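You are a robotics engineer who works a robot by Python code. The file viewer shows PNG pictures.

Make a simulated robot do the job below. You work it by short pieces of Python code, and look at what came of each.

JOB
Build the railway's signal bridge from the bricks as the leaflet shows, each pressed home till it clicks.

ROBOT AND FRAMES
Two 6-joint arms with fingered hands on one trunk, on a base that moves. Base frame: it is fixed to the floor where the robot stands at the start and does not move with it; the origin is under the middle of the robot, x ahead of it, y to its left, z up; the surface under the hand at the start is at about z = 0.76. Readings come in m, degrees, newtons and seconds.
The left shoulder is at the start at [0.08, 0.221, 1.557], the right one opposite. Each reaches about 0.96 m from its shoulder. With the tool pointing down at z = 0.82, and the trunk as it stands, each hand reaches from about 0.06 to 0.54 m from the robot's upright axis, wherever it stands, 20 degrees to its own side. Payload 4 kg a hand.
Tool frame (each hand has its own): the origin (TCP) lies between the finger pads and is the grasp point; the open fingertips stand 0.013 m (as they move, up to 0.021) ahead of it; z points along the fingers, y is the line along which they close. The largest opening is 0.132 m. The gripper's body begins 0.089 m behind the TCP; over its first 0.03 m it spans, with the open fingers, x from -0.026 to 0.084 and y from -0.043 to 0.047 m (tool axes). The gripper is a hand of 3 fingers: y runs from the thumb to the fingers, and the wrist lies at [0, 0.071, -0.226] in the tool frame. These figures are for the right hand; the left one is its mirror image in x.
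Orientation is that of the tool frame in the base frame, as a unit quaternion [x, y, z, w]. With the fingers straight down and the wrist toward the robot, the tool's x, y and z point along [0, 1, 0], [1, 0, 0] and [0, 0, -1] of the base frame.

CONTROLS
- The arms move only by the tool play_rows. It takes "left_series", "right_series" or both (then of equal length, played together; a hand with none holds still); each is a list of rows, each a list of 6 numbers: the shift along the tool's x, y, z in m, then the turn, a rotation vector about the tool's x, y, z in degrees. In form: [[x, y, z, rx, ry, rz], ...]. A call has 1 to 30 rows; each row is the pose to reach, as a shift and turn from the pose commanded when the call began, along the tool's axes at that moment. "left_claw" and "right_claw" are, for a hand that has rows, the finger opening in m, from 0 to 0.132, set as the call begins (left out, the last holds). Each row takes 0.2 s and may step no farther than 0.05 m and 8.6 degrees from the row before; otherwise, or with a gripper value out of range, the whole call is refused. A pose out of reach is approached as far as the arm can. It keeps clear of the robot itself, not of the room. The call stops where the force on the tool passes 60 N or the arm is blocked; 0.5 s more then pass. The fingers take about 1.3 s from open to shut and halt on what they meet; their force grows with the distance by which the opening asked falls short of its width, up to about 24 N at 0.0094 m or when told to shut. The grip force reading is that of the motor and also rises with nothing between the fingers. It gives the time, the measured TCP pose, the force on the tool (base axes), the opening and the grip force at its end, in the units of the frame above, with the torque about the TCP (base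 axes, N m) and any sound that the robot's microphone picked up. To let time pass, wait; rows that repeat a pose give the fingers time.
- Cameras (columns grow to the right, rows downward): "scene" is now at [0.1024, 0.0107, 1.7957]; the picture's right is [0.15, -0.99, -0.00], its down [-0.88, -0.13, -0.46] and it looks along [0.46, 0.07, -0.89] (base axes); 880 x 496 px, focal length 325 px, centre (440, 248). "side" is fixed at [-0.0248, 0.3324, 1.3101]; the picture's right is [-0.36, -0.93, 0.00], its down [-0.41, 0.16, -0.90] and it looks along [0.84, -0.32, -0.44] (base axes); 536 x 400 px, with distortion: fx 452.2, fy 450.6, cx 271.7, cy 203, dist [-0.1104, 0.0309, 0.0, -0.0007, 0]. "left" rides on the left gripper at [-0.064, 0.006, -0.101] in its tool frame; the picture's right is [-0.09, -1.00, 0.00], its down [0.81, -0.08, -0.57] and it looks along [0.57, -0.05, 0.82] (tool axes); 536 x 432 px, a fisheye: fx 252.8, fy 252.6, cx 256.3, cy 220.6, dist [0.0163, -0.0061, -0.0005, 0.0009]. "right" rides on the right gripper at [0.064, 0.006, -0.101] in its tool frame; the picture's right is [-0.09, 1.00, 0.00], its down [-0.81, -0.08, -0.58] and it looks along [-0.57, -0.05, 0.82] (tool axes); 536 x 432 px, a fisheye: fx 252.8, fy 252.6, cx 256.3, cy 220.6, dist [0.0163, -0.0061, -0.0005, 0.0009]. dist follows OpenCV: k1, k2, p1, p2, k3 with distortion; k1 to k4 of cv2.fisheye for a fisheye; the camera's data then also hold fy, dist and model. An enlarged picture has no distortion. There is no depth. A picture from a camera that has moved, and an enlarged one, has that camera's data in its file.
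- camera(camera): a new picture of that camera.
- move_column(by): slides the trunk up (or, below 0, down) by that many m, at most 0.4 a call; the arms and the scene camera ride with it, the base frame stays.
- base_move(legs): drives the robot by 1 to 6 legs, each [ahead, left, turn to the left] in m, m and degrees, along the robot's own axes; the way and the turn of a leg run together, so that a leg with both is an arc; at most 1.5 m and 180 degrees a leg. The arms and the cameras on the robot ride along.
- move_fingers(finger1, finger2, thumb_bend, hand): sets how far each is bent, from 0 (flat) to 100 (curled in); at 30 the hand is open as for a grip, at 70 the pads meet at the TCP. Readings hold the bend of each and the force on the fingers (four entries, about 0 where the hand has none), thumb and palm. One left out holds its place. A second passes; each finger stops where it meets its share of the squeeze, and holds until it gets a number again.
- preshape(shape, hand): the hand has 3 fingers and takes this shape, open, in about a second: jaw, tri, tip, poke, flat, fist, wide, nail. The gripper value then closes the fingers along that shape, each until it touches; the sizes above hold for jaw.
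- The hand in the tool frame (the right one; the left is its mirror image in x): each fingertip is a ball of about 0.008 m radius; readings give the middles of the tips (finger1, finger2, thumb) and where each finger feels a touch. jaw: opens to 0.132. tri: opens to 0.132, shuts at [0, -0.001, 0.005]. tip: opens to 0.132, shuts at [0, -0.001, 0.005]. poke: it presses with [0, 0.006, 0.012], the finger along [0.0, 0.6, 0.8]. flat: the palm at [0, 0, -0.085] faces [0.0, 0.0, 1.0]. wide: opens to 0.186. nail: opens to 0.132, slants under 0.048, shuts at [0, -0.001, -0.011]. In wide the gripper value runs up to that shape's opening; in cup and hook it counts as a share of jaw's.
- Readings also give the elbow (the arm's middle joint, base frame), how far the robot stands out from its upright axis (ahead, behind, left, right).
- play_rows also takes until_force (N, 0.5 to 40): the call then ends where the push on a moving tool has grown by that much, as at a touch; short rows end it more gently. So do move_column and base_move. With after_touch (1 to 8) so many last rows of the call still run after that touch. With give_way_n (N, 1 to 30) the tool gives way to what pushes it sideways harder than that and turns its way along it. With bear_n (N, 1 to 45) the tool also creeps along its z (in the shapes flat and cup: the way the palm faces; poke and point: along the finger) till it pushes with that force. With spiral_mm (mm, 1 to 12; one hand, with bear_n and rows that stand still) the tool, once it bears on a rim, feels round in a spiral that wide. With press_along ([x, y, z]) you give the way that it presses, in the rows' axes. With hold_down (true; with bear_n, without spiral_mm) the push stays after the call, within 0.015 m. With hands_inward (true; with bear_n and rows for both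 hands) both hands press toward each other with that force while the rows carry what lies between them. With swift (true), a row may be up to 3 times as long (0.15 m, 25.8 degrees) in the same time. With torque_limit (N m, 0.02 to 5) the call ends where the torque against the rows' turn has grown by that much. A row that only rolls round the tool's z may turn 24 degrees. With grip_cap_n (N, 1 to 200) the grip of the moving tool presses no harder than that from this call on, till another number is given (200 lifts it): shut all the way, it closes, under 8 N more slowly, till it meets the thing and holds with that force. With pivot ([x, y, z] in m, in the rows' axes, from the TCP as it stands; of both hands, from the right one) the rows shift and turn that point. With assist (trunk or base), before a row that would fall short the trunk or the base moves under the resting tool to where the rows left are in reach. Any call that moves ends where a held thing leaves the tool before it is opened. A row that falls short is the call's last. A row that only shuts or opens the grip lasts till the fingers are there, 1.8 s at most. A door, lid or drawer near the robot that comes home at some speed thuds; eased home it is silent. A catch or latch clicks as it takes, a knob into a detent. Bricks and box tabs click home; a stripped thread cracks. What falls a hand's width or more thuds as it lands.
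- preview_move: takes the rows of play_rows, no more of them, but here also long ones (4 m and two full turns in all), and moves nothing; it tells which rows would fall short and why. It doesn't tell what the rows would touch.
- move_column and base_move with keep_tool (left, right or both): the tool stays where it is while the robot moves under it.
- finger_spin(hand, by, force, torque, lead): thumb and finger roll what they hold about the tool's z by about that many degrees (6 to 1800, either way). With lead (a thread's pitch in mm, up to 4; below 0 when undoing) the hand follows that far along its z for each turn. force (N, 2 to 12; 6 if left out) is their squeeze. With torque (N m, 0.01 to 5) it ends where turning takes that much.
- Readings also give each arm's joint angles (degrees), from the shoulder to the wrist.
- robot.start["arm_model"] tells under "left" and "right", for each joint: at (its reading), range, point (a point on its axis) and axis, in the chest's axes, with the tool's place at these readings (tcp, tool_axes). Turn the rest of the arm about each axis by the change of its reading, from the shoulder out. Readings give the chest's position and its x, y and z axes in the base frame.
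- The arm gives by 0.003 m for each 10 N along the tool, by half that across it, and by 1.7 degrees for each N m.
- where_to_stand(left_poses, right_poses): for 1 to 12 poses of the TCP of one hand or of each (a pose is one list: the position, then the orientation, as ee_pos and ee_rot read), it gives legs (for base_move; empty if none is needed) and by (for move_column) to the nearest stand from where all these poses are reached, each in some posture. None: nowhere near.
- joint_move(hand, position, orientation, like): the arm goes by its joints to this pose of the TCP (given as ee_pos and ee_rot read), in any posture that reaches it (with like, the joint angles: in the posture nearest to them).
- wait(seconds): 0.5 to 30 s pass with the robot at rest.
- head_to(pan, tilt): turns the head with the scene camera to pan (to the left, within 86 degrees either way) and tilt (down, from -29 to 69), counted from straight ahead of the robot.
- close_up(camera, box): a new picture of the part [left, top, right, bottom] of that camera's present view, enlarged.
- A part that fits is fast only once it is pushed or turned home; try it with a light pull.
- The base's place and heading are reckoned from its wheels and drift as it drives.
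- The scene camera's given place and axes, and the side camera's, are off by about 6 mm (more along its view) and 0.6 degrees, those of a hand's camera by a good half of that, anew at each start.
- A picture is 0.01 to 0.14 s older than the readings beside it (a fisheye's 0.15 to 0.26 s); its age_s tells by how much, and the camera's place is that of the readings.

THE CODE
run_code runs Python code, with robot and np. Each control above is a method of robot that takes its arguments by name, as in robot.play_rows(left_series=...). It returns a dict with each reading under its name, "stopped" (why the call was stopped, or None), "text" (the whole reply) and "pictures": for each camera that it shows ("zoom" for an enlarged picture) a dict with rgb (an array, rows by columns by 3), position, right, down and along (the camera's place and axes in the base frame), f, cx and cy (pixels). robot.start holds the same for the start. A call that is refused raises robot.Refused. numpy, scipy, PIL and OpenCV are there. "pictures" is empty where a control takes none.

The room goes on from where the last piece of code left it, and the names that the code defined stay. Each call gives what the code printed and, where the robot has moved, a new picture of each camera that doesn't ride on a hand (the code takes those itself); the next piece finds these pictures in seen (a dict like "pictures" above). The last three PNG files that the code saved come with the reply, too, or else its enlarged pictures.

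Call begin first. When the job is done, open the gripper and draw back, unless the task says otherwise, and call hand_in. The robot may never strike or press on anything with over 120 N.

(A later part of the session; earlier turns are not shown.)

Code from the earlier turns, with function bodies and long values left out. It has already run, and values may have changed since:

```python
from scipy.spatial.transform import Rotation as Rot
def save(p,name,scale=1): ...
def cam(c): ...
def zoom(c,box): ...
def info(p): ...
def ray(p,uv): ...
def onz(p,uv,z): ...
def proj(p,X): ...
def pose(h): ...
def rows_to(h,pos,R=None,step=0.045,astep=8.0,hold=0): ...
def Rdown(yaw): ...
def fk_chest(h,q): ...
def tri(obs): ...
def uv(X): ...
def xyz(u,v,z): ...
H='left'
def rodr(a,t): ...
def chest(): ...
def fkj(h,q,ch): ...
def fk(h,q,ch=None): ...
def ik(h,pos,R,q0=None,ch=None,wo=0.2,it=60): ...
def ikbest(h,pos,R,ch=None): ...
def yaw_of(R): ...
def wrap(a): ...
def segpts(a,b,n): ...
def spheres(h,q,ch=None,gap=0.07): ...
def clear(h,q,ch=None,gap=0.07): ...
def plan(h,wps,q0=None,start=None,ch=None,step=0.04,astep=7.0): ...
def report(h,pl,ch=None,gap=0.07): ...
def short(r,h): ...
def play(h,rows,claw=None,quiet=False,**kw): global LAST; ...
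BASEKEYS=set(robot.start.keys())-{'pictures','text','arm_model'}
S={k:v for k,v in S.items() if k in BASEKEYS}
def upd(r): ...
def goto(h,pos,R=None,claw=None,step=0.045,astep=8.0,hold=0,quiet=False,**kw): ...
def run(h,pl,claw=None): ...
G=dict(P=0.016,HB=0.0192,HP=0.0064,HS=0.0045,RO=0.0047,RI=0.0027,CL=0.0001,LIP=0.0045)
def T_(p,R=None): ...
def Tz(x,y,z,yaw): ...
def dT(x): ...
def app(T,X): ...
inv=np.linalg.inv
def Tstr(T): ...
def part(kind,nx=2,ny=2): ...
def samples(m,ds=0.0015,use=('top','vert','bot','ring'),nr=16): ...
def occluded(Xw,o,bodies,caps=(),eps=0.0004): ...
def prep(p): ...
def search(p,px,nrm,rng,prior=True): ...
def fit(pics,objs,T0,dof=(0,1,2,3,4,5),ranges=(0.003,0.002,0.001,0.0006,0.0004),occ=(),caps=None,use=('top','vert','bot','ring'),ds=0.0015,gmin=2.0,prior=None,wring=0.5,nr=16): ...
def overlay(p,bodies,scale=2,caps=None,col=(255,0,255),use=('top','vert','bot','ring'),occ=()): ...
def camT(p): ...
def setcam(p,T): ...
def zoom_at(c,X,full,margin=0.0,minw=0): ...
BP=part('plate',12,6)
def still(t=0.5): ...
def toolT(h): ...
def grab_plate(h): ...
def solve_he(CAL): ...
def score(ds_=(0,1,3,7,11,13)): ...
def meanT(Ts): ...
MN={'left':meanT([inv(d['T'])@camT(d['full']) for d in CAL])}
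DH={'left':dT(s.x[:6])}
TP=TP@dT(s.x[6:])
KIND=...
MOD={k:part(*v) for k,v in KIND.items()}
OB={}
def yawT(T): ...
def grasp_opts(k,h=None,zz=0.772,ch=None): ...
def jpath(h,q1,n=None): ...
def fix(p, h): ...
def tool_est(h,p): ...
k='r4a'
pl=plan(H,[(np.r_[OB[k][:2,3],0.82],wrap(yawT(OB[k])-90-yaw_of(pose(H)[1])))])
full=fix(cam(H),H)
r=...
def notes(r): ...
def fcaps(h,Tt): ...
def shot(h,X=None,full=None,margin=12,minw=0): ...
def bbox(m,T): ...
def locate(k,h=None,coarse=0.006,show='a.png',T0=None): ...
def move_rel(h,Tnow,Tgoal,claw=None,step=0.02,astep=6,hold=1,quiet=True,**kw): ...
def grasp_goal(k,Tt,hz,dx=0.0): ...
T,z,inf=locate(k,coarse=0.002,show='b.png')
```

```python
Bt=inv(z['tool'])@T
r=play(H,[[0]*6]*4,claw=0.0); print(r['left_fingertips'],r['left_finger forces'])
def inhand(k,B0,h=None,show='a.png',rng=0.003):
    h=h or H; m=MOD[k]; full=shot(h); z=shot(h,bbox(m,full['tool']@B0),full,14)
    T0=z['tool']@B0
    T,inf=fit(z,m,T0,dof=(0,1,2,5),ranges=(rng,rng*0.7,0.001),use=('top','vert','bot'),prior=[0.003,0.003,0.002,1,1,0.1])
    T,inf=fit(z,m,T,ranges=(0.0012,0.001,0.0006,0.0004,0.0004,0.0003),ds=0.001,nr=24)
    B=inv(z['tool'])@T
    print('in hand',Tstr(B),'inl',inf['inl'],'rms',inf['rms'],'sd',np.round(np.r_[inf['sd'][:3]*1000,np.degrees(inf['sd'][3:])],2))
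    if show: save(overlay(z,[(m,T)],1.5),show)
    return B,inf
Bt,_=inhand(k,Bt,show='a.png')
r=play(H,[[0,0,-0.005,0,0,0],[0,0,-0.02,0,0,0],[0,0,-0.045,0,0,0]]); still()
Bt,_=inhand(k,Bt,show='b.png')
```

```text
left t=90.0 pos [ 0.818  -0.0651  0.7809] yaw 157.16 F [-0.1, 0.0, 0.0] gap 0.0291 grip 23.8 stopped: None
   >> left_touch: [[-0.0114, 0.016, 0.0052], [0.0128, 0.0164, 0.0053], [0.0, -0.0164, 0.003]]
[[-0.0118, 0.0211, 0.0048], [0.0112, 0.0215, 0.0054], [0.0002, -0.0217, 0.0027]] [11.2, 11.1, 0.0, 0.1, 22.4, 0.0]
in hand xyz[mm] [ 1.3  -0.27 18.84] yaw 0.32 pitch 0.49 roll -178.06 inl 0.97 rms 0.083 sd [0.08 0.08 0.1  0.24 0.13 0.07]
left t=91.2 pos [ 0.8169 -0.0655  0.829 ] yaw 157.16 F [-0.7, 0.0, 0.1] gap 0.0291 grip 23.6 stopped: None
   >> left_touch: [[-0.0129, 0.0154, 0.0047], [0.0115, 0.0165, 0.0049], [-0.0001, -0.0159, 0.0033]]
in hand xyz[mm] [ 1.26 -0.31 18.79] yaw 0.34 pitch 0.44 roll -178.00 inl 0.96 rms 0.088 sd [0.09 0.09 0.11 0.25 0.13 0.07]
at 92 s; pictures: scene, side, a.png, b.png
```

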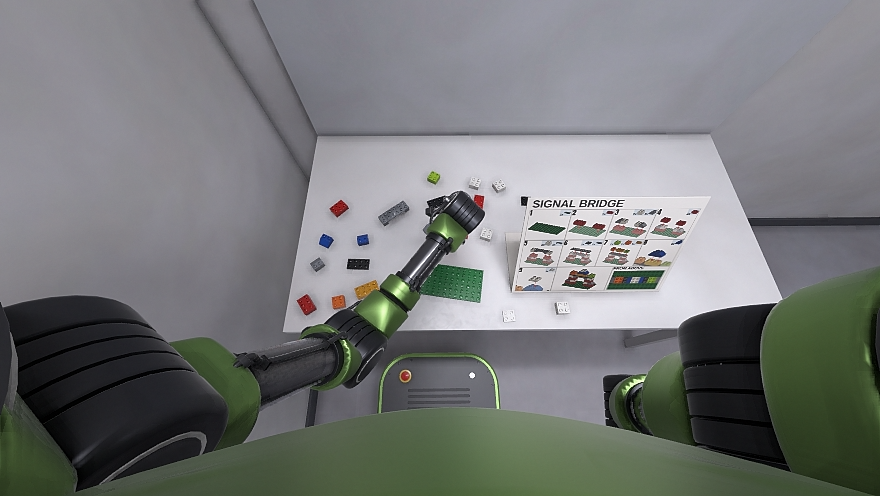

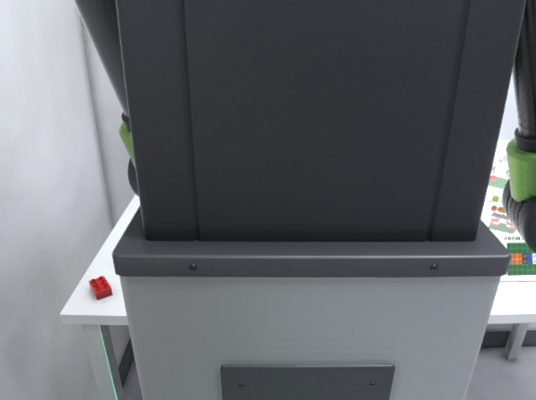

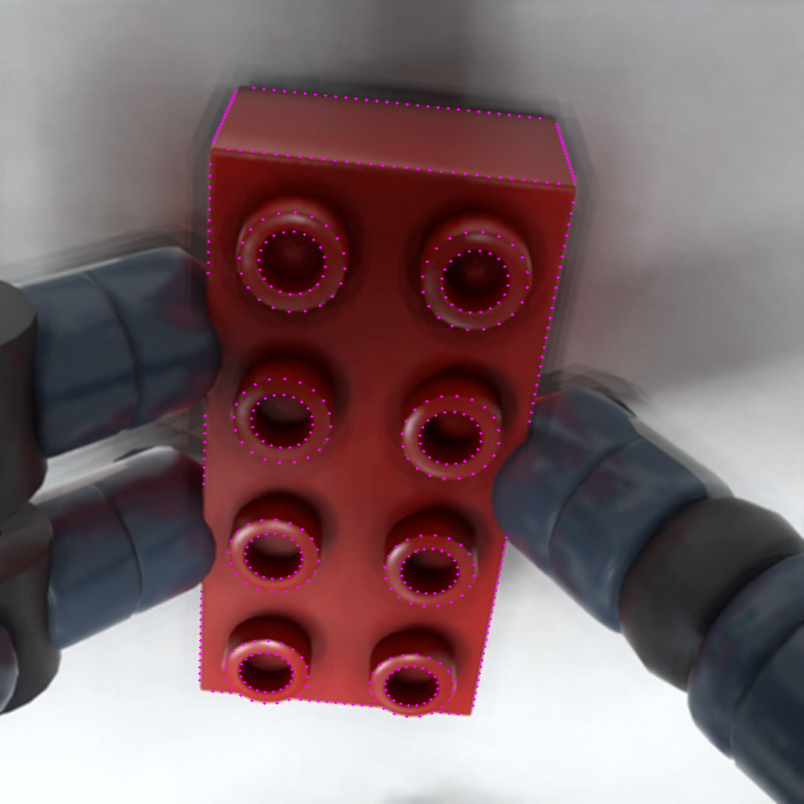

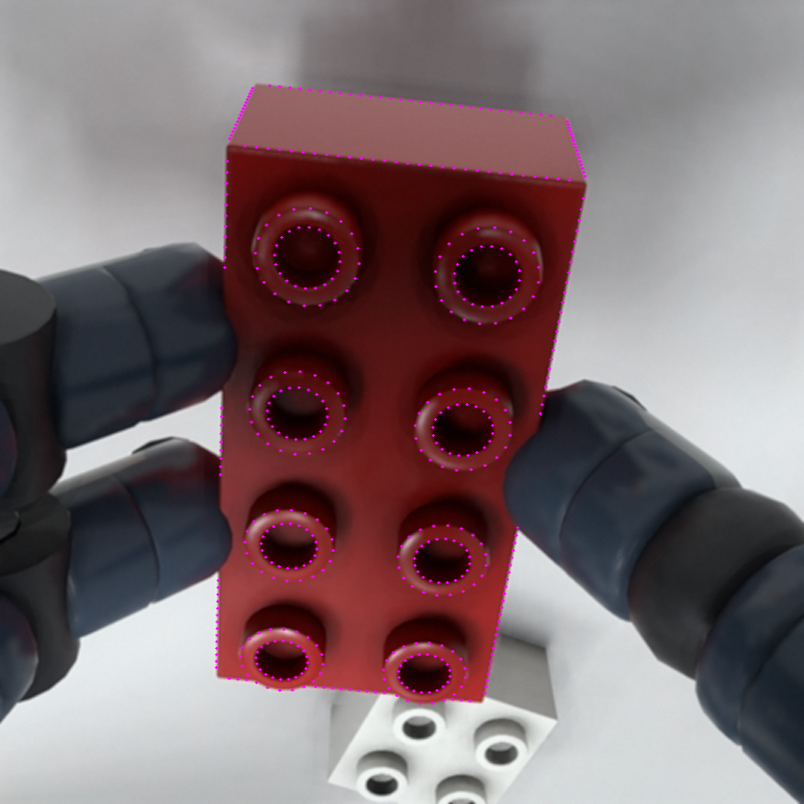

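```python
HP,HB=G['HP'],G['HB']
ASM=[('base',BP,np.eye(4))]
def slot(c0,n,z,flip=False): return Tz((c0+n/2-6)*0.016,0,z,180 if flip else 0)
def asm_objs(): return [(m,T) for _,m,T in ASM]
def see_asm(held=None,near=None,h=None,show='b.png',rng=0.004,span=0.06):
    """held: (model, pose in tool).  near: point in plate frame to look at.  Updates TP"""
    global TP
    h=h or H; full=shot(h); objs=asm_objs()
    allV=np.concatenate([app(T,m['V']) for m,T in objs])
    pics=[shot(h,app(TP,allV),full,8)]
    if near is not None:
        X=np.array([(near[0]+a,b,near[2]+c) for a in(-span,span*0.5) for b in(-0.035,0.035) for c in(0,0.01)])
        pics.append(shot(h,app(TP,X),full,0))
    occ=[(held[0],full['tool']@held[1])] if held else []
    T,inf=fit(pics[0],objs,TP,dof=(0,1,2,5),use=('top',),ranges=(rng,rng*0.7,0.002,0.001),occ=occ,ds=0.002)
    T,inf=fit(pics,objs,T,ranges=(0.001,0.0007,0.0005,0.0004,0.0004),occ=occ,use=('top','vert','ring'),ds=0.0015,nr=12,prior=[1,1,1,0.0003,0.0003,1])
    TP=T; print('asm',Tstr(T),'inl',inf['inl'],'rms',inf['rms'],'n',inf['n'])
    if show: save(overlay(pics[-1],[(m,T@Tl) for m,Tl in objs]+occ,1.5),show)
    return full['tool'],inf
def align(k,Bt,tgt,dz,iters=3,tol=0.0004,h=None,rng=0.004):
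    h=h or H
    for i in range(iters+1):
        Tt,inf=see_asm((MOD[k],Bt),tgt[:3,3],h,rng=rng); rng=0.003
        E=inv(TP@tgt)@Tt@Bt; print('  held vs slot',Tstr(E))
        ang=np.degrees(Rot.from_matrix(E[:3,:3]).as_rotvec())
        if inf['inl']<0.55: raise RuntimeError('poor fit')
        if i==iters or (np.hypot(E[0,3],E[1,3])<tol and abs(E[2,3]-dz)<0.0015 and np.abs(ang).max()<0.6): break
        move_rel(h,Tt,TP@tgt@T_([0,0,dz])@inv(Bt),until_force=4); still()
    return Tt,E
def carry(Bt,tgt,dz,zc,dyaw=None,h=None,via=()):
    h=h or H; goal=TP@tgt@T_([0,0,dz])@inv(Bt); p0,R=pose(h); y1=yaw_of(Rot.from_matrix(goal[:3,:3]))
    if dyaw is None:
        q1=[q for q in ikbest(h,goal[:3,3],Rdown(y1)) if q[6]<-60][0]; dyaw=unwrap_to(h,y1,q1)
    wps=[(np.r_[p0[:2],max(zc,p0[2])],0)]+list(via)+[(np.r_[goal[:2,3],max(zc,goal[2,3])],dyaw-sum(v[1] for v in via)),(goal[:3,3],0)]
    pl=plan(h,wps); pl[-1]=(goal[:3,3],Rot.from_matrix(goal[:3,:3]),pl[-1][2],pl[-1][3]); report(h,pl,gap=0.032); return pl
def unwrap_to(h,y1,q1):
    q0=S[h+'_joint angles']; d=wrap(y1-yaw_of(pose(h)[1])); sg=1 if h=='left' else -1
    guess=sg*((q1[6]-q0[6])+(q1[0]-q0[0]))
    return d+360*np.round((guess-d)/360)
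tgt=slot(8,4,HP)
pl=carry(Bt,tgt,0.025,0.83); run(H,pl); still()
Bt,_=inhand(k,Bt)
Tt,E=align(k,Bt,tgt,0.008,rng=0.006)
```

```text
plan n=6 tilt 2 dqmax 5 end err 0.0000 q [-53, -1, 0, 93, -29, -64, -130] {'leaf': (0.079, 'wrist'), 'wall': (0.275, 'upper'), 'back': (0.348, 'finger'), 'struct': (0.025, 'finger'), 'table': (0.037, 'finger')}
left t=93.4 pos [ 0.6721 -0.0497  0.8082] yaw 150.68 F [0.0, -0.2, 0.1] gap 0.0291 grip 24.6 stopped: None
   >> left_touch: [[-0.0117, 0.0157, 0.0048], [0.0112, 0.0162, 0.0046], [-0.0008, -0.0165, 0.0026]]
in hand xyz[mm] [ 1.06 -0.6  18.63] yaw 0.35 pitch 0.26 roll -178.58 inl 0.97 rms 0.088 sd [0.08 0.08 0.1  0.24 0.13 0.08]
asm xyz[mm] [704.09   1.79 761.54] yaw -119.78 pitch 0.07 roll -0.10 inl 0.83 rms 0.115 n 1499
  held vs slot xyz[mm] [-2.84 -2.08 22.61] yaw 0.21 pitch 0.10 roll -0.76
   >> left_touch: [[-0.0124, 0.0153, 0.0055], [0.0122, 0.0152, 0.0057], [0.0008, -0.0173, 0.0035]]
asm xyz[mm] [703.24   3.35 761.24] yaw -119.91 pitch 0.07 roll -0.10 inl 0.82 rms 0.109 n 1439
  held vs slot xyz[mm] [0.76 0.45 9.51] yaw -0.18 pitch -0.03 roll 0.04
   >> left_touch: [[-0.0123, 0.0148, 0.0051], [0.0124, 0.015, 0.0045], [0.0004, -0.0172, 0.0022]]
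asm xyz[mm] [703.22   3.1  761.9 ] yaw -119.90 pitch 0.06 roll -0.10 inl 0.85 rms 0.112 n 1433
  held vs slot xyz[mm] [0.55 1.05 7.86] yaw -0.16 pitch 0.05 roll 0.15
   >> left_touch: [[-0.0125, 0.0145, 0.0051], [0.0131, 0.0152, 0.0057], [-0.0004, -0.0171, 0.0028]]
asm xyz[mm] [702.51   2.61 760.93] yaw -119.83 pitch 0.06 roll -0.10 inl 0.84 rms 0.112 n 1481
  held vs slot xyz[mm] [ 0.49 -1.02  7.95] yaw 0.22 pitch 0.09 roll -0.34
at 98 s; pictures: scene, side, a.png, b.png
```

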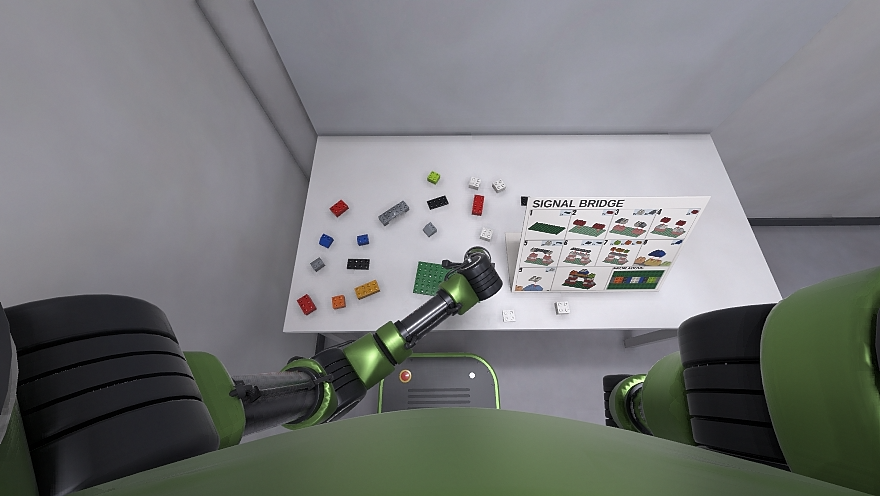

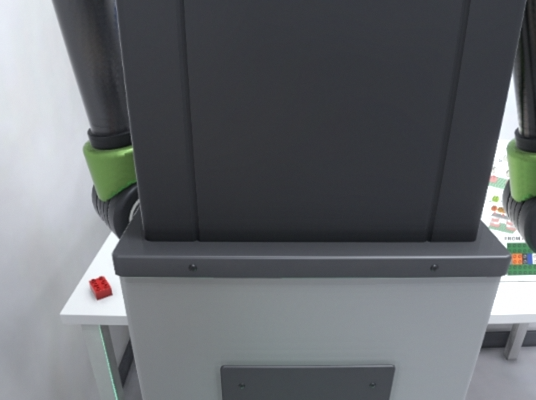

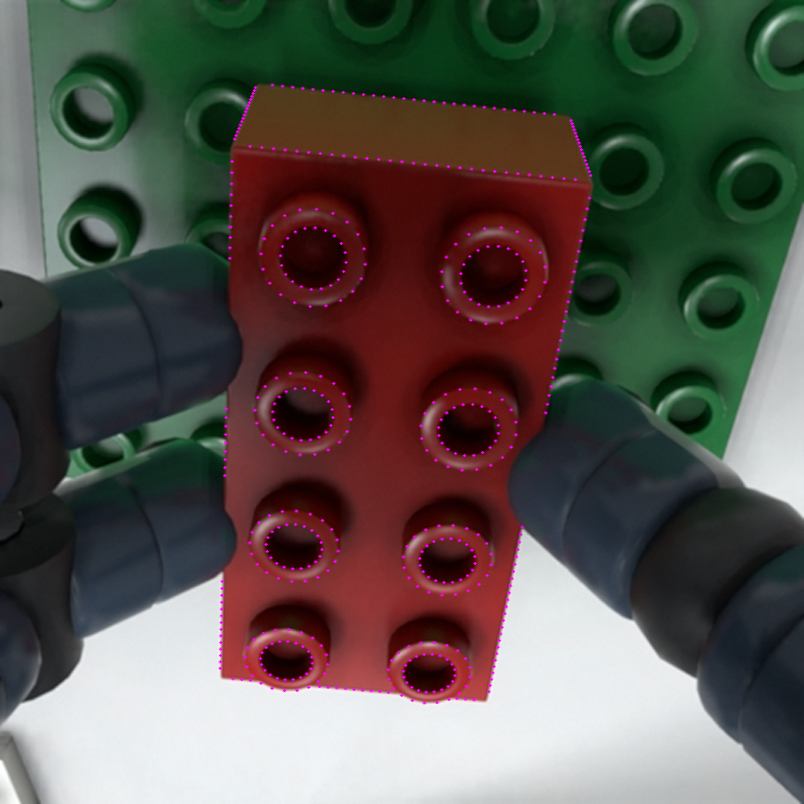

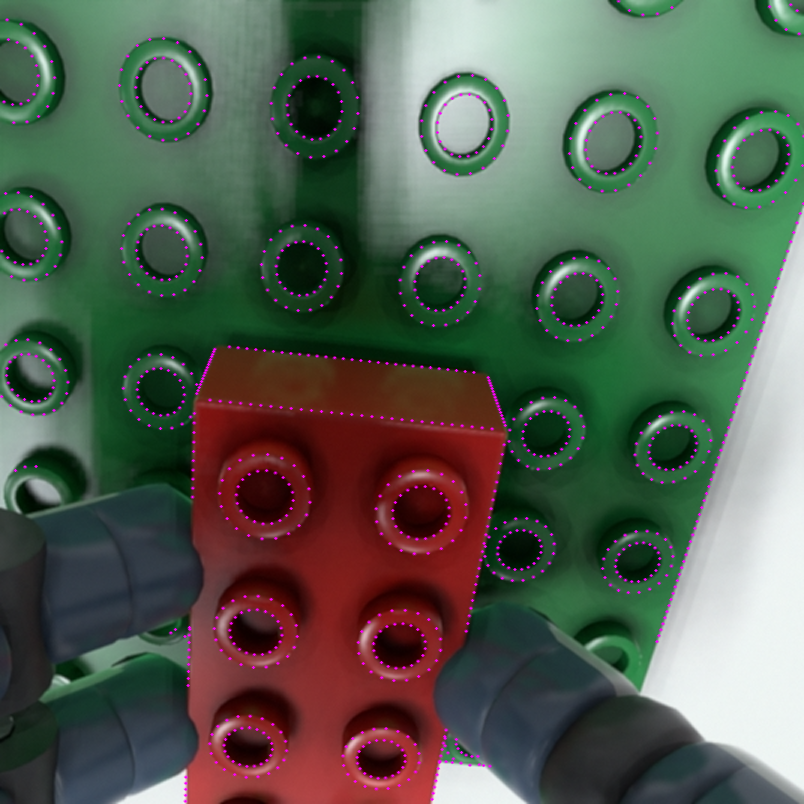

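```python
import io,contextlib
def notes(r):
    for l in r['text'].split('\n'):
        k=l.split(':')[0]
        if k in BASEKEYS or 'joints allow' in l or 'mean force' in l or k.endswith('_touch'): continue
        print('   >>',l)
def rel(k,tgt,h=None,show=True,rng=0.003):
    global Bt
    with contextlib.redirect_stdout(io.StringIO()):
        Bt,i1=inhand(k,Bt,h,show='a.png' if show else None,rng=0.002)
        Tt,i2=see_asm((MOD[k],Bt),tgt[:3,3],h,show='b.png' if show else None,rng=rng)
    E=inv(TP@tgt)@Tt@Bt
    print('held vs slot',Tstr(E),'| in hand',np.round(Bt[:3,3]*1000,2),'inl',i1['inl'],i2['inl'])
    return Tt,E,min(i1['inl'],i2['inl'])
rel(k,tgt)
for d,kw in [([0,0,0],{}),([0,-0.0005,0],{}),([0,-0.0005,0],{}),([0,0.0005,0],{}),([-0.0005,0,0],{}),([0,0,0],dict(until_force=4)),([0,0,0],{})]:
    play(H,[d+[0,0,0]]*2,quiet=True,**kw); still(); print(d,kw,end=' '); rel(k,tgt,show=False)
```

```text
held vs slot xyz[mm] [ 0.47 -0.98  7.99] yaw 0.24 pitch 0.10 roll -0.37 | in hand [ 1.04 -0.63 18.59] inl 0.95 0.84
[0, 0, 0] {} held vs slot xyz[mm] [ 0.47 -0.97  7.99] yaw 0.23 pitch 0.11 roll -0.36 | in hand [ 1.04 -0.64 18.59] inl 0.96 0.84
[0, -0.0005, 0] {} held vs slot xyz[mm] [0.01 0.62 7.56] yaw 0.22 pitch 0.00 roll -0.36 | in hand [ 1.03 -0.64 18.59] inl 0.95 0.85
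[0, -0.0005, 0] {} held vs slot xyz[mm] [-0.2   1.27  8.07] yaw 0.23 pitch -0.00 roll -0.31 | in hand [ 1.03 -0.65 18.59] inl 0.96 0.83
[0, 0.0005, 0] {} held vs slot xyz[mm] [-0.33  0.85  8.51] yaw 0.22 pitch 0.00 roll -0.35 | in hand [ 1.03 -0.64 18.59] inl 0.95 0.85
[-0.0005, 0, 0] {} held vs slot xyz[mm] [-0.44  0.42  8.94] yaw 0.23 pitch 0.01 roll -0.24 | in hand [ 1.04 -0.64 18.59] inl 0.96 0.84
[0, 0, 0] {'until_force': 4} held vs slot xyz[mm] [-0.43  0.63  9.09] yaw 0.22 pitch 0.01 roll -1.03 | in hand [ 1.04 -0.83 18.43] inl 0.97 0.84
[0, 0, 0] {} held vs slot xyz[mm] [-0.41  0.63  9.06] yaw 0.23 pitch 0.03 roll -1.03 | in hand [ 1.05 -0.82 18.46] inl 0.96 0.84
at 105 s; pictures: scene, side, a.png, b.png
```

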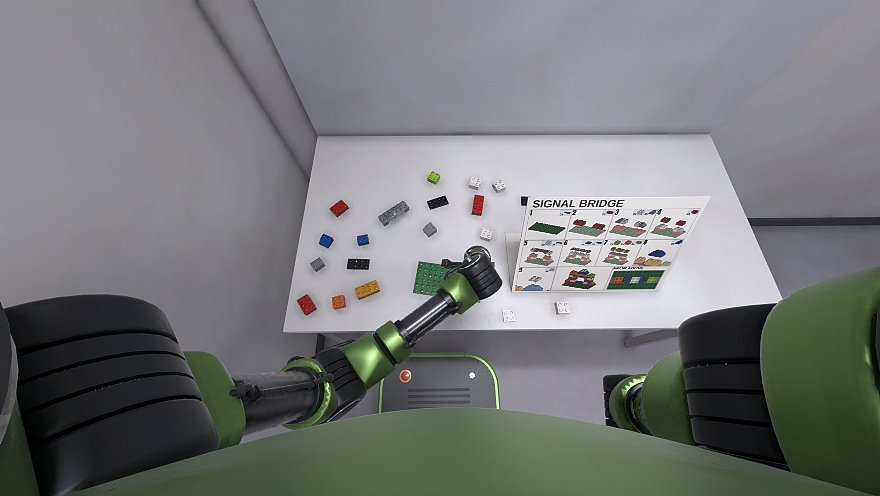

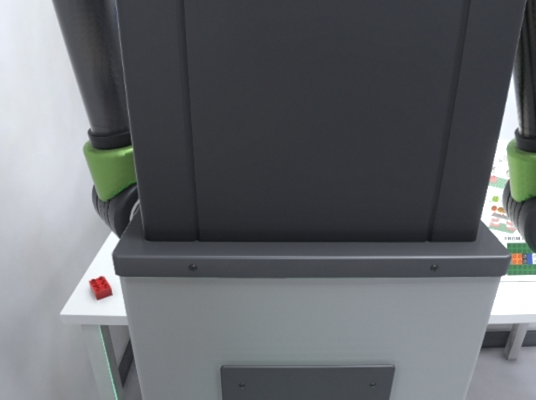

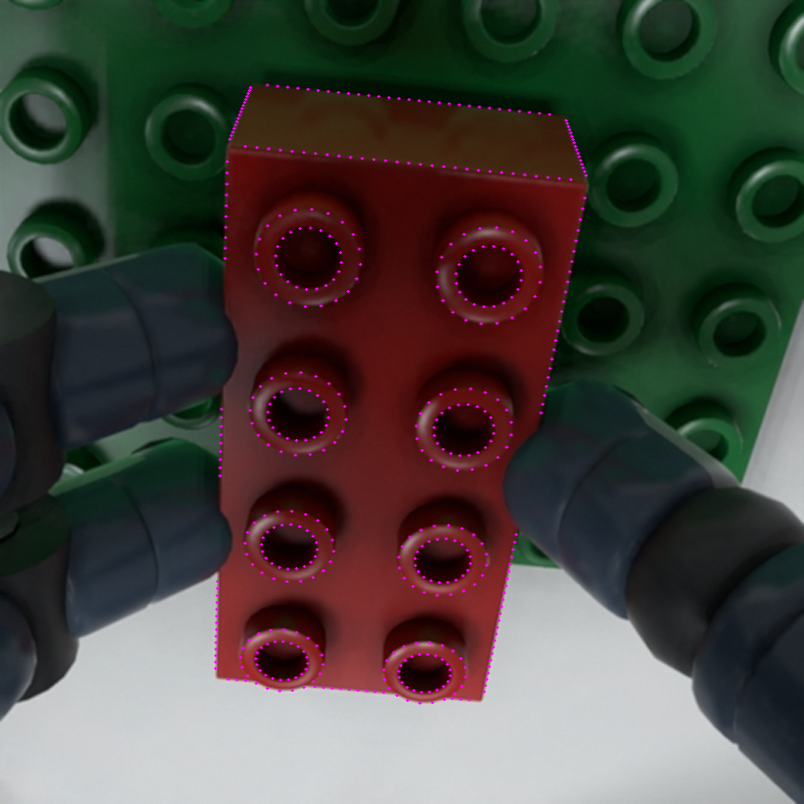

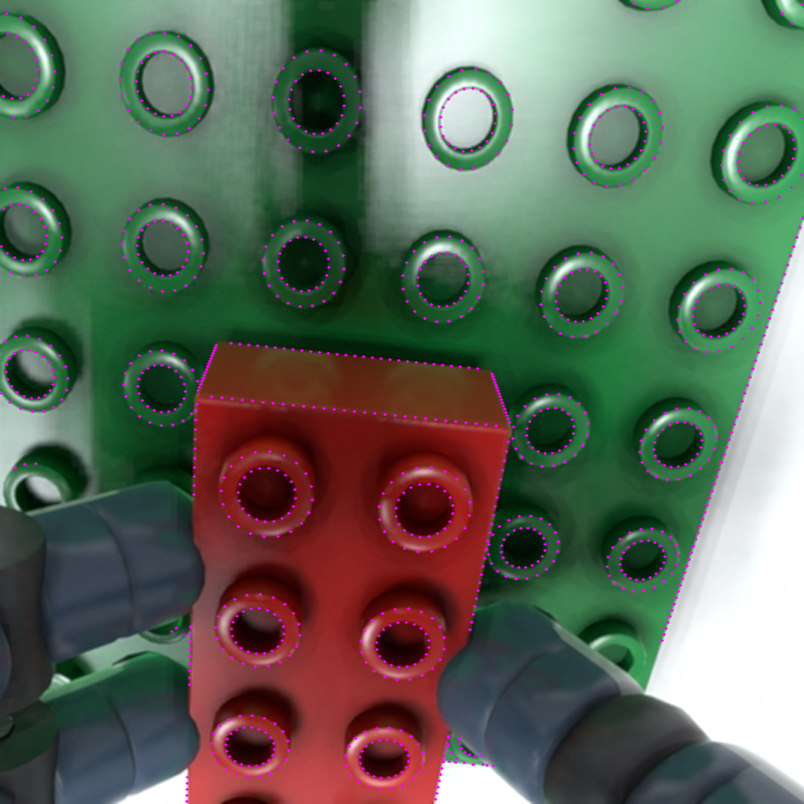

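```python
Tt,E,q=rel(k,tgt,show=False)
move_rel(H,Tt,TP@tgt@T_([0,0,0.006])@inv(Bt),until_force=4); still()
Tt,E,q=rel(k,tgt,show=False)
r=play(H,[[0,0,0.001*i,0,0,0] for i in range(1,9)],until_force=5); r=still(); print(r['left_ft_force'])
Tt,E,q=rel(k,tgt)
```

```text
held vs slot xyz[mm] [-0.39  0.61  8.99] yaw 0.23 pitch 0.03 roll -1.02 | in hand [ 1.07 -0.8  18.53] inl 0.96 0.84
held vs slot xyz[mm] [ 0.13 -0.35  5.7 ] yaw -0.27 pitch 0.21 roll -0.11 | in hand [ 1.06 -0.8  18.51] inl 0.95 0.83
left t=108.3 pos [ 0.673  -0.0542  0.7898] yaw 150.26 F [-0.9, 0.2, 2.7] gap 0.029 grip 23.8 stopped: stopped in row 7 (left hand): the force on the tool changed by as much as was asked; the commanded pose now lies on the row's line, as far along as the tool got
   >> stopped in row 7 (left hand): the force on the tool changed by as much as was asked; the commanded pose now lies on the row's line, as far along as the tool got
[-0.8, 0.1, 2.0]
held vs slot xyz[mm] [0.54 0.07 2.97] yaw -0.03 pitch -0.17 roll -0.48 | in hand [ 1.18 -0.91 18.24] inl 0.94 0.83
at 109 s; pictures: scene, side, a.png, b.png
```

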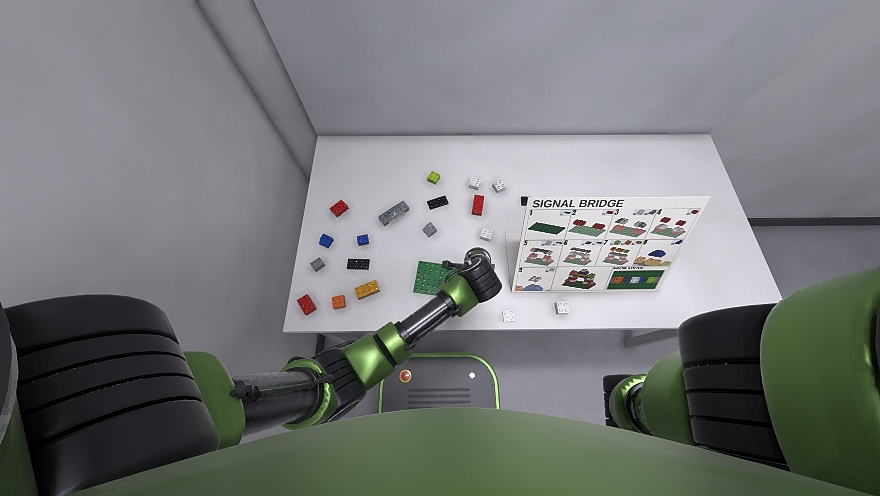

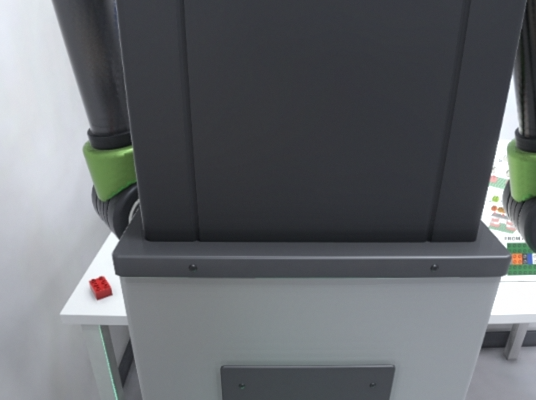

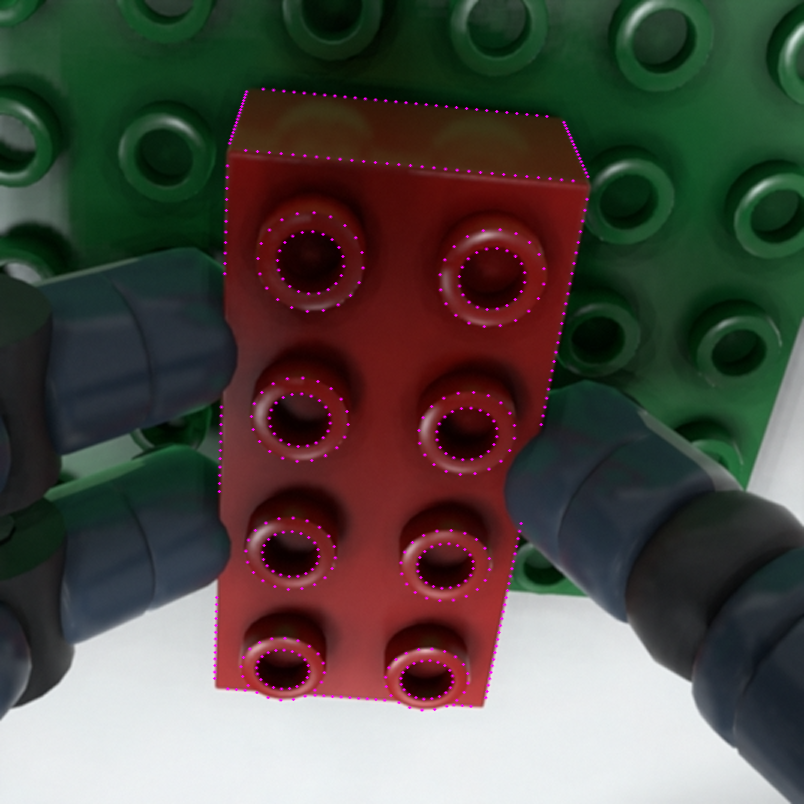

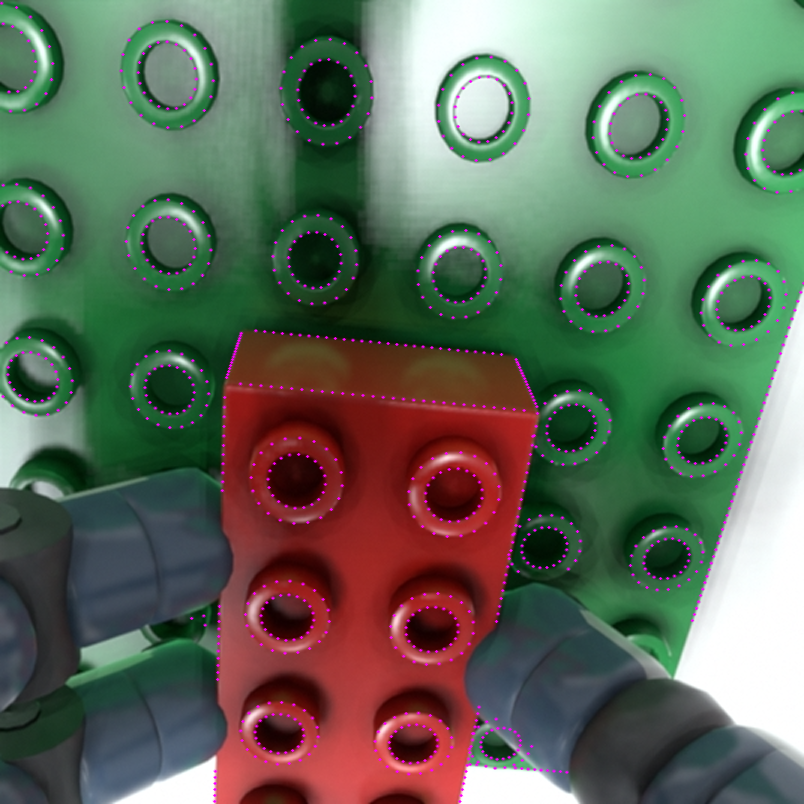

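```python
r=play(H,[[0,0,0.001*i,0,0,0] for i in range(1,13)],until_force=20); r=still(); print(r['left_ft_force'],r['left_finger forces']); notes(r)
Tt,E,q=rel(k,tgt)
```

```text
left t=111.7 pos [ 0.6718 -0.0541  0.7841] yaw 150.26 F [0.2, 2.8, 19.9] gap 0.0301 grip 24.1 stopped: None
[0.0, 2.6, 18.7] [14.0, 13.7, 0.1, 0.0, 26.5, 0.1]
held vs slot xyz[mm] [0.57 0.13 0.59] yaw -0.01 pitch 0.77 roll 1.22 | in hand [ 0.78 -0.23 16.84] inl 0.94 0.84
at 112 s; pictures: scene, side, a.png, b.png
```

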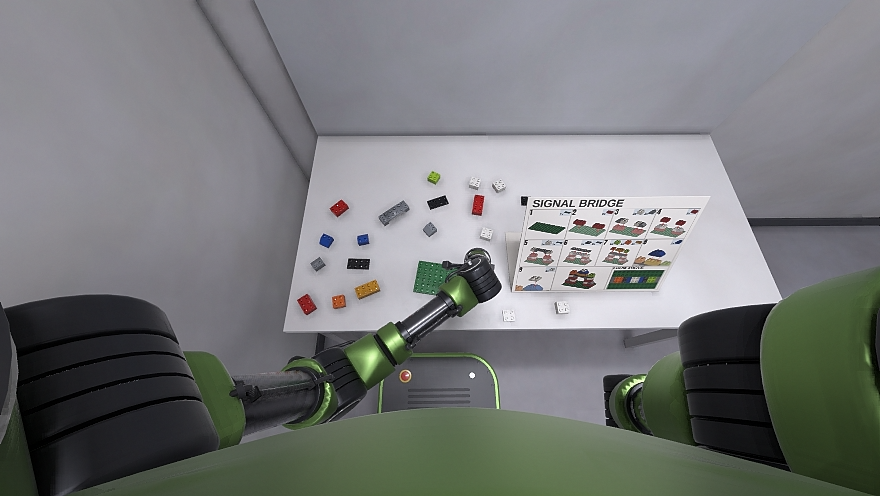

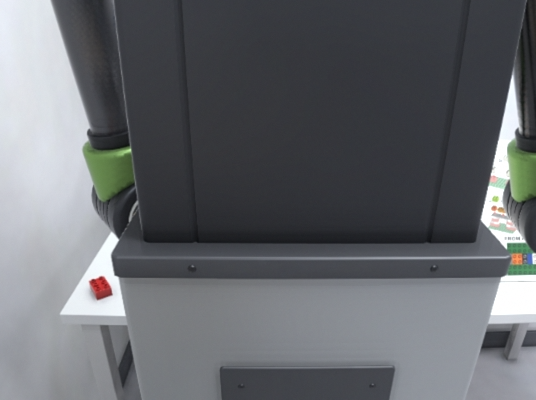

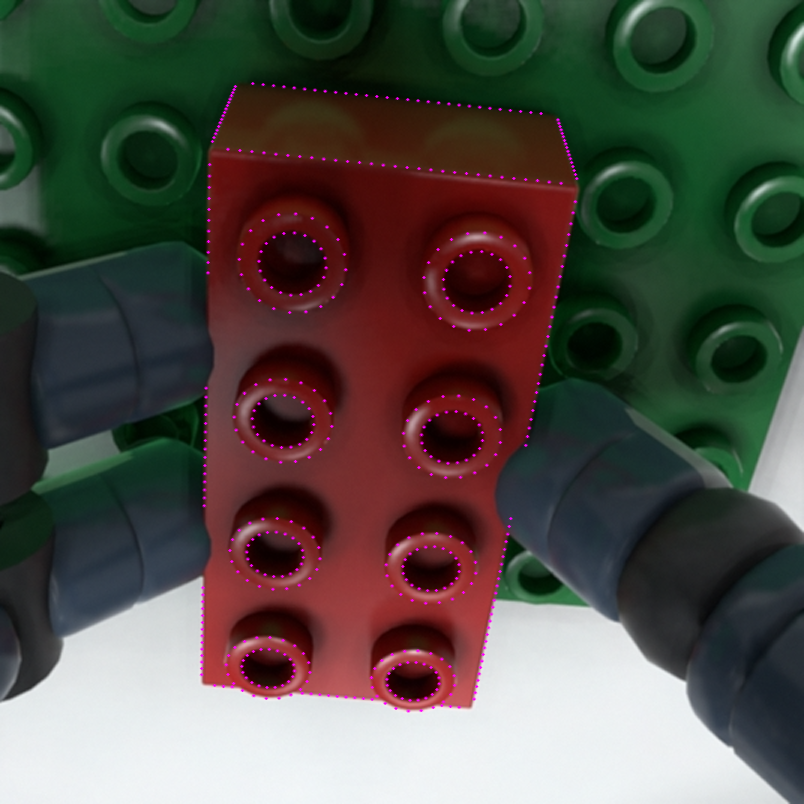

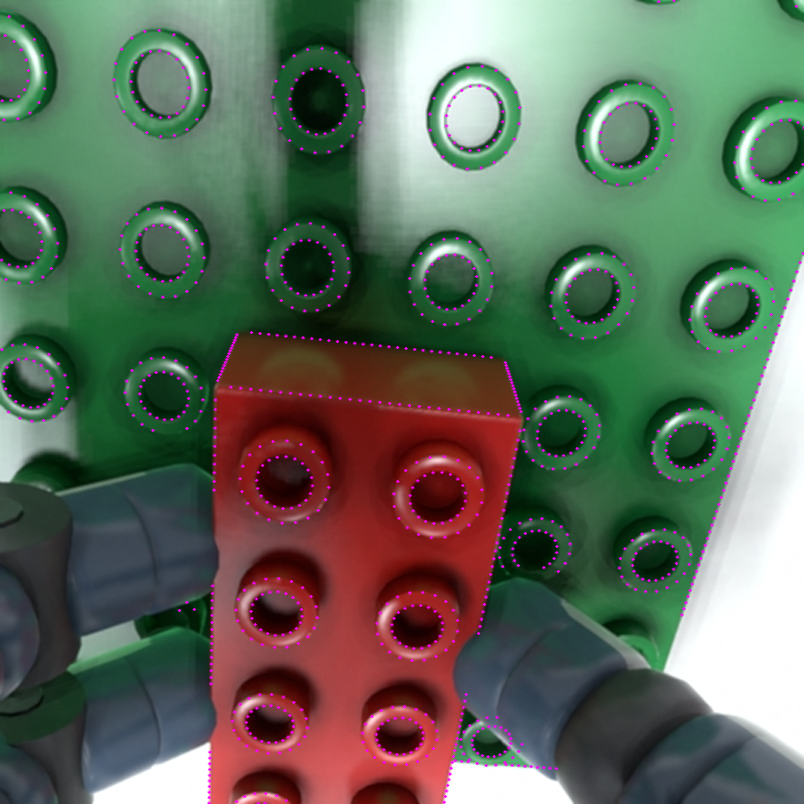

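```python
r=play(H,[[0,0,0.001*i,0,0,0] for i in range(1,6)],until_force=12); print(r['left_touch']); r=still(); print(r['left_ft_force'],r['left_finger forces'],r['left_wrist_torque']); notes(r)
Tt,E,q=rel(k,tgt)
```

```text
left t=113.5 pos [ 0.6732 -0.0533  0.7837] yaw 150.26 F [1.6, 4.4, 26.3] gap 0.0303 grip 24.2 stopped: None
[[-0.0104, 0.0167, 0.0055], [0.0113, 0.0162, 0.0049], [-0.0005, -0.016, 0.0024]]
[1.4, 4.5, 26.3] [14.6, 16.2, 0.1, 0.1, 28.0, 0.1] [0.06, 0.08, 0.0]
held vs slot xyz[mm] [ 0.61  0.13 -0.2 ] yaw -0.02 pitch -0.35 roll 0.84 | in hand [ 0.92  0.   16.24] inl 0.93 0.85
at 114 s; pictures: scene, side, a.png, b.png
```

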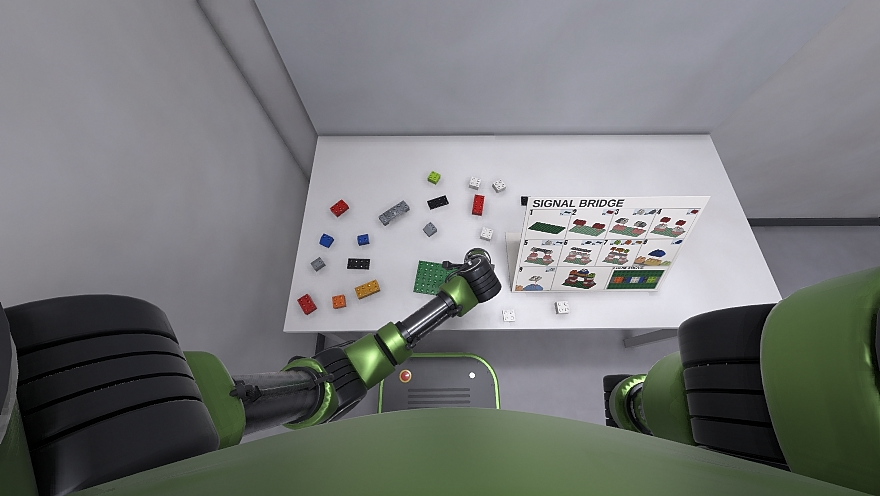

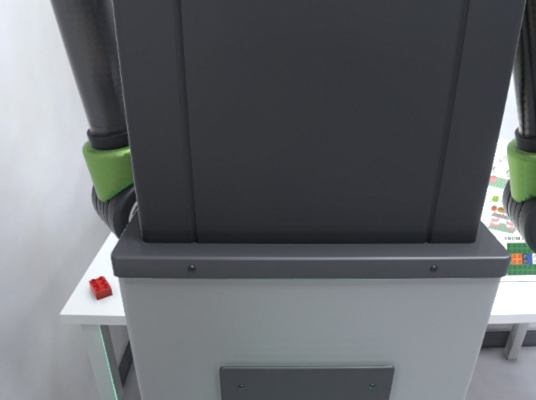

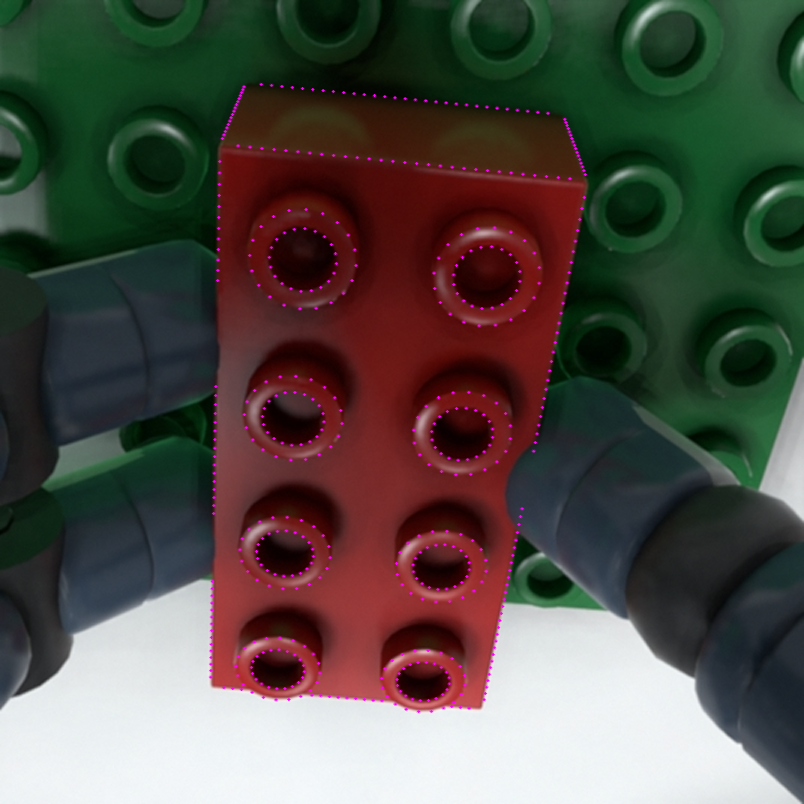

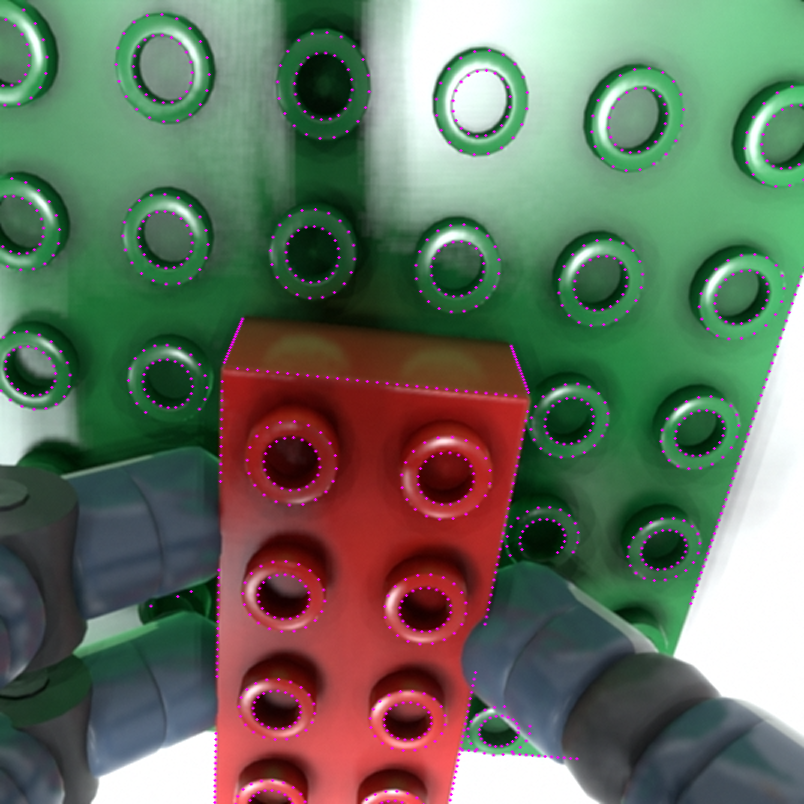

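```python
r=play(H,[[0,0,0.001*i,0,0,0] for i in range(1,6)],until_force=10); print(r['text']); r=still(); print(r['left_ft_force'],r['left_finger forces'],r['left_wrist_torque']); notes(r)
Tt,E,q=rel(k,tgt)
```

```text
left t=115.7 pos [ 0.6735 -0.0567  0.7854] yaw 150.16 F [-0.3, 1.7, 4.2] gap 0.031 grip 23.9 stopped: stopped in row 5 (left hand): the force on the tool changed by as much as was asked; the commanded pose now lies on the row's line, as far along as the tool got
   >> heard: click
   >> stopped in row 5 (left hand): the force on the tool changed by as much as was asked; the commanded pose now lies on the row's line, as far along as the tool got
time_s: 115.7
left_ee_pos: [0.6735, -0.0567, 0.7854]
left_ee_rot: [-0.501, 0.865, 0.007, 0.001]
left_ft_force: [-0.3, 1.7, 4.2]
left_wrist_torque: [0.08, 0.07, -0.01]
left_finger_gap: 0.031
left_gripper_force: 23.9
left_shape: jaw
left_bend: [62.0, 62.0, 60.0]
left_finger forces: [11.5, 11.7, 0.0, 0.0, 22.7, 0.1]
left_fingertips: [[-0.0116, 0.0213, 0.0045], [0.0123, 0.021, 0.0039], [0.0003, -0.0228, 0.0021]]
left_touch: [[-0.0118, 0.0159, 0.0056], [0.0121, 0.0168, 0.003], [0.0, -0.016, 0.002]]
left_joint angles: [-53.1, 0.5, 0.0, 87.4, -30.4, -61.1, -127.8]
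left_elbow: [0.5165, 0.302, 1.0614]
right_ee_pos: [0.1751, -0.5444, 1.0307]
right_ee_rot: [-0.587, 0.771, -0.103, -0.225]
right_ft_force: [0.1, 0.1, -0.3]
right_wrist_torque: [-0.01, 0.0, 0.0]
right_finger_gap: 0.1319
right_gripper_force: 0.0
right_shape: jaw
right_bend: [30.0, 30.0, 30.0]
right_finger forces: [0.0, 0.0, 0.1, 0.0, 0.0, 0.0]
right_fingertips: [[0.0119, 0.0739, 0.0056], [-0.0124, 0.0742, 0.0046], [-0.0001, -0.075, 0.0049]]
right_joint angles: [98.1, 9.9, 0.0, 114.8, 40.1, -102.9, 83.8]
right_elbow: [0.3046, -0.1571, 1.0736]
left joints allow a turn about the tool's z of: [30.0, -100.0]
trunk travel left (down, up): [-0.69, 0.15]
robot x, y, heading: [0.3543, 0.1647, -20.3]
stands out: [0.445, 0.29, 0.318, 0.755]
chest position: [0.3542, 0.1617, 1.4372]
chest axes: [[0.9372, -0.3488, -0.0011], [0.3488, 0.9372, 0.002], [0.0003, -0.0022, 1.0]]
head pan, tilt: [0.0, 65.9]
heard: click
stopped in row 5 (left hand): the force on the tool changed by as much as was asked; the commanded pose now lies on the row's line, as far along as the tool got
[0.0, -0.6, 6.1] [11.6, 11.6, 0.1, 0.0, 23.2, 0.0] [0.05, 0.07, -0.04]
held vs slot xyz[mm] [ 0.6   0.11 -0.39] yaw -0.02 pitch -0.39 roll 0.24 | in hand [ 1.15  0.15 17.17] inl 0.93 0.85
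at 116 s; pictures: scene, side, a.png, b.png
```

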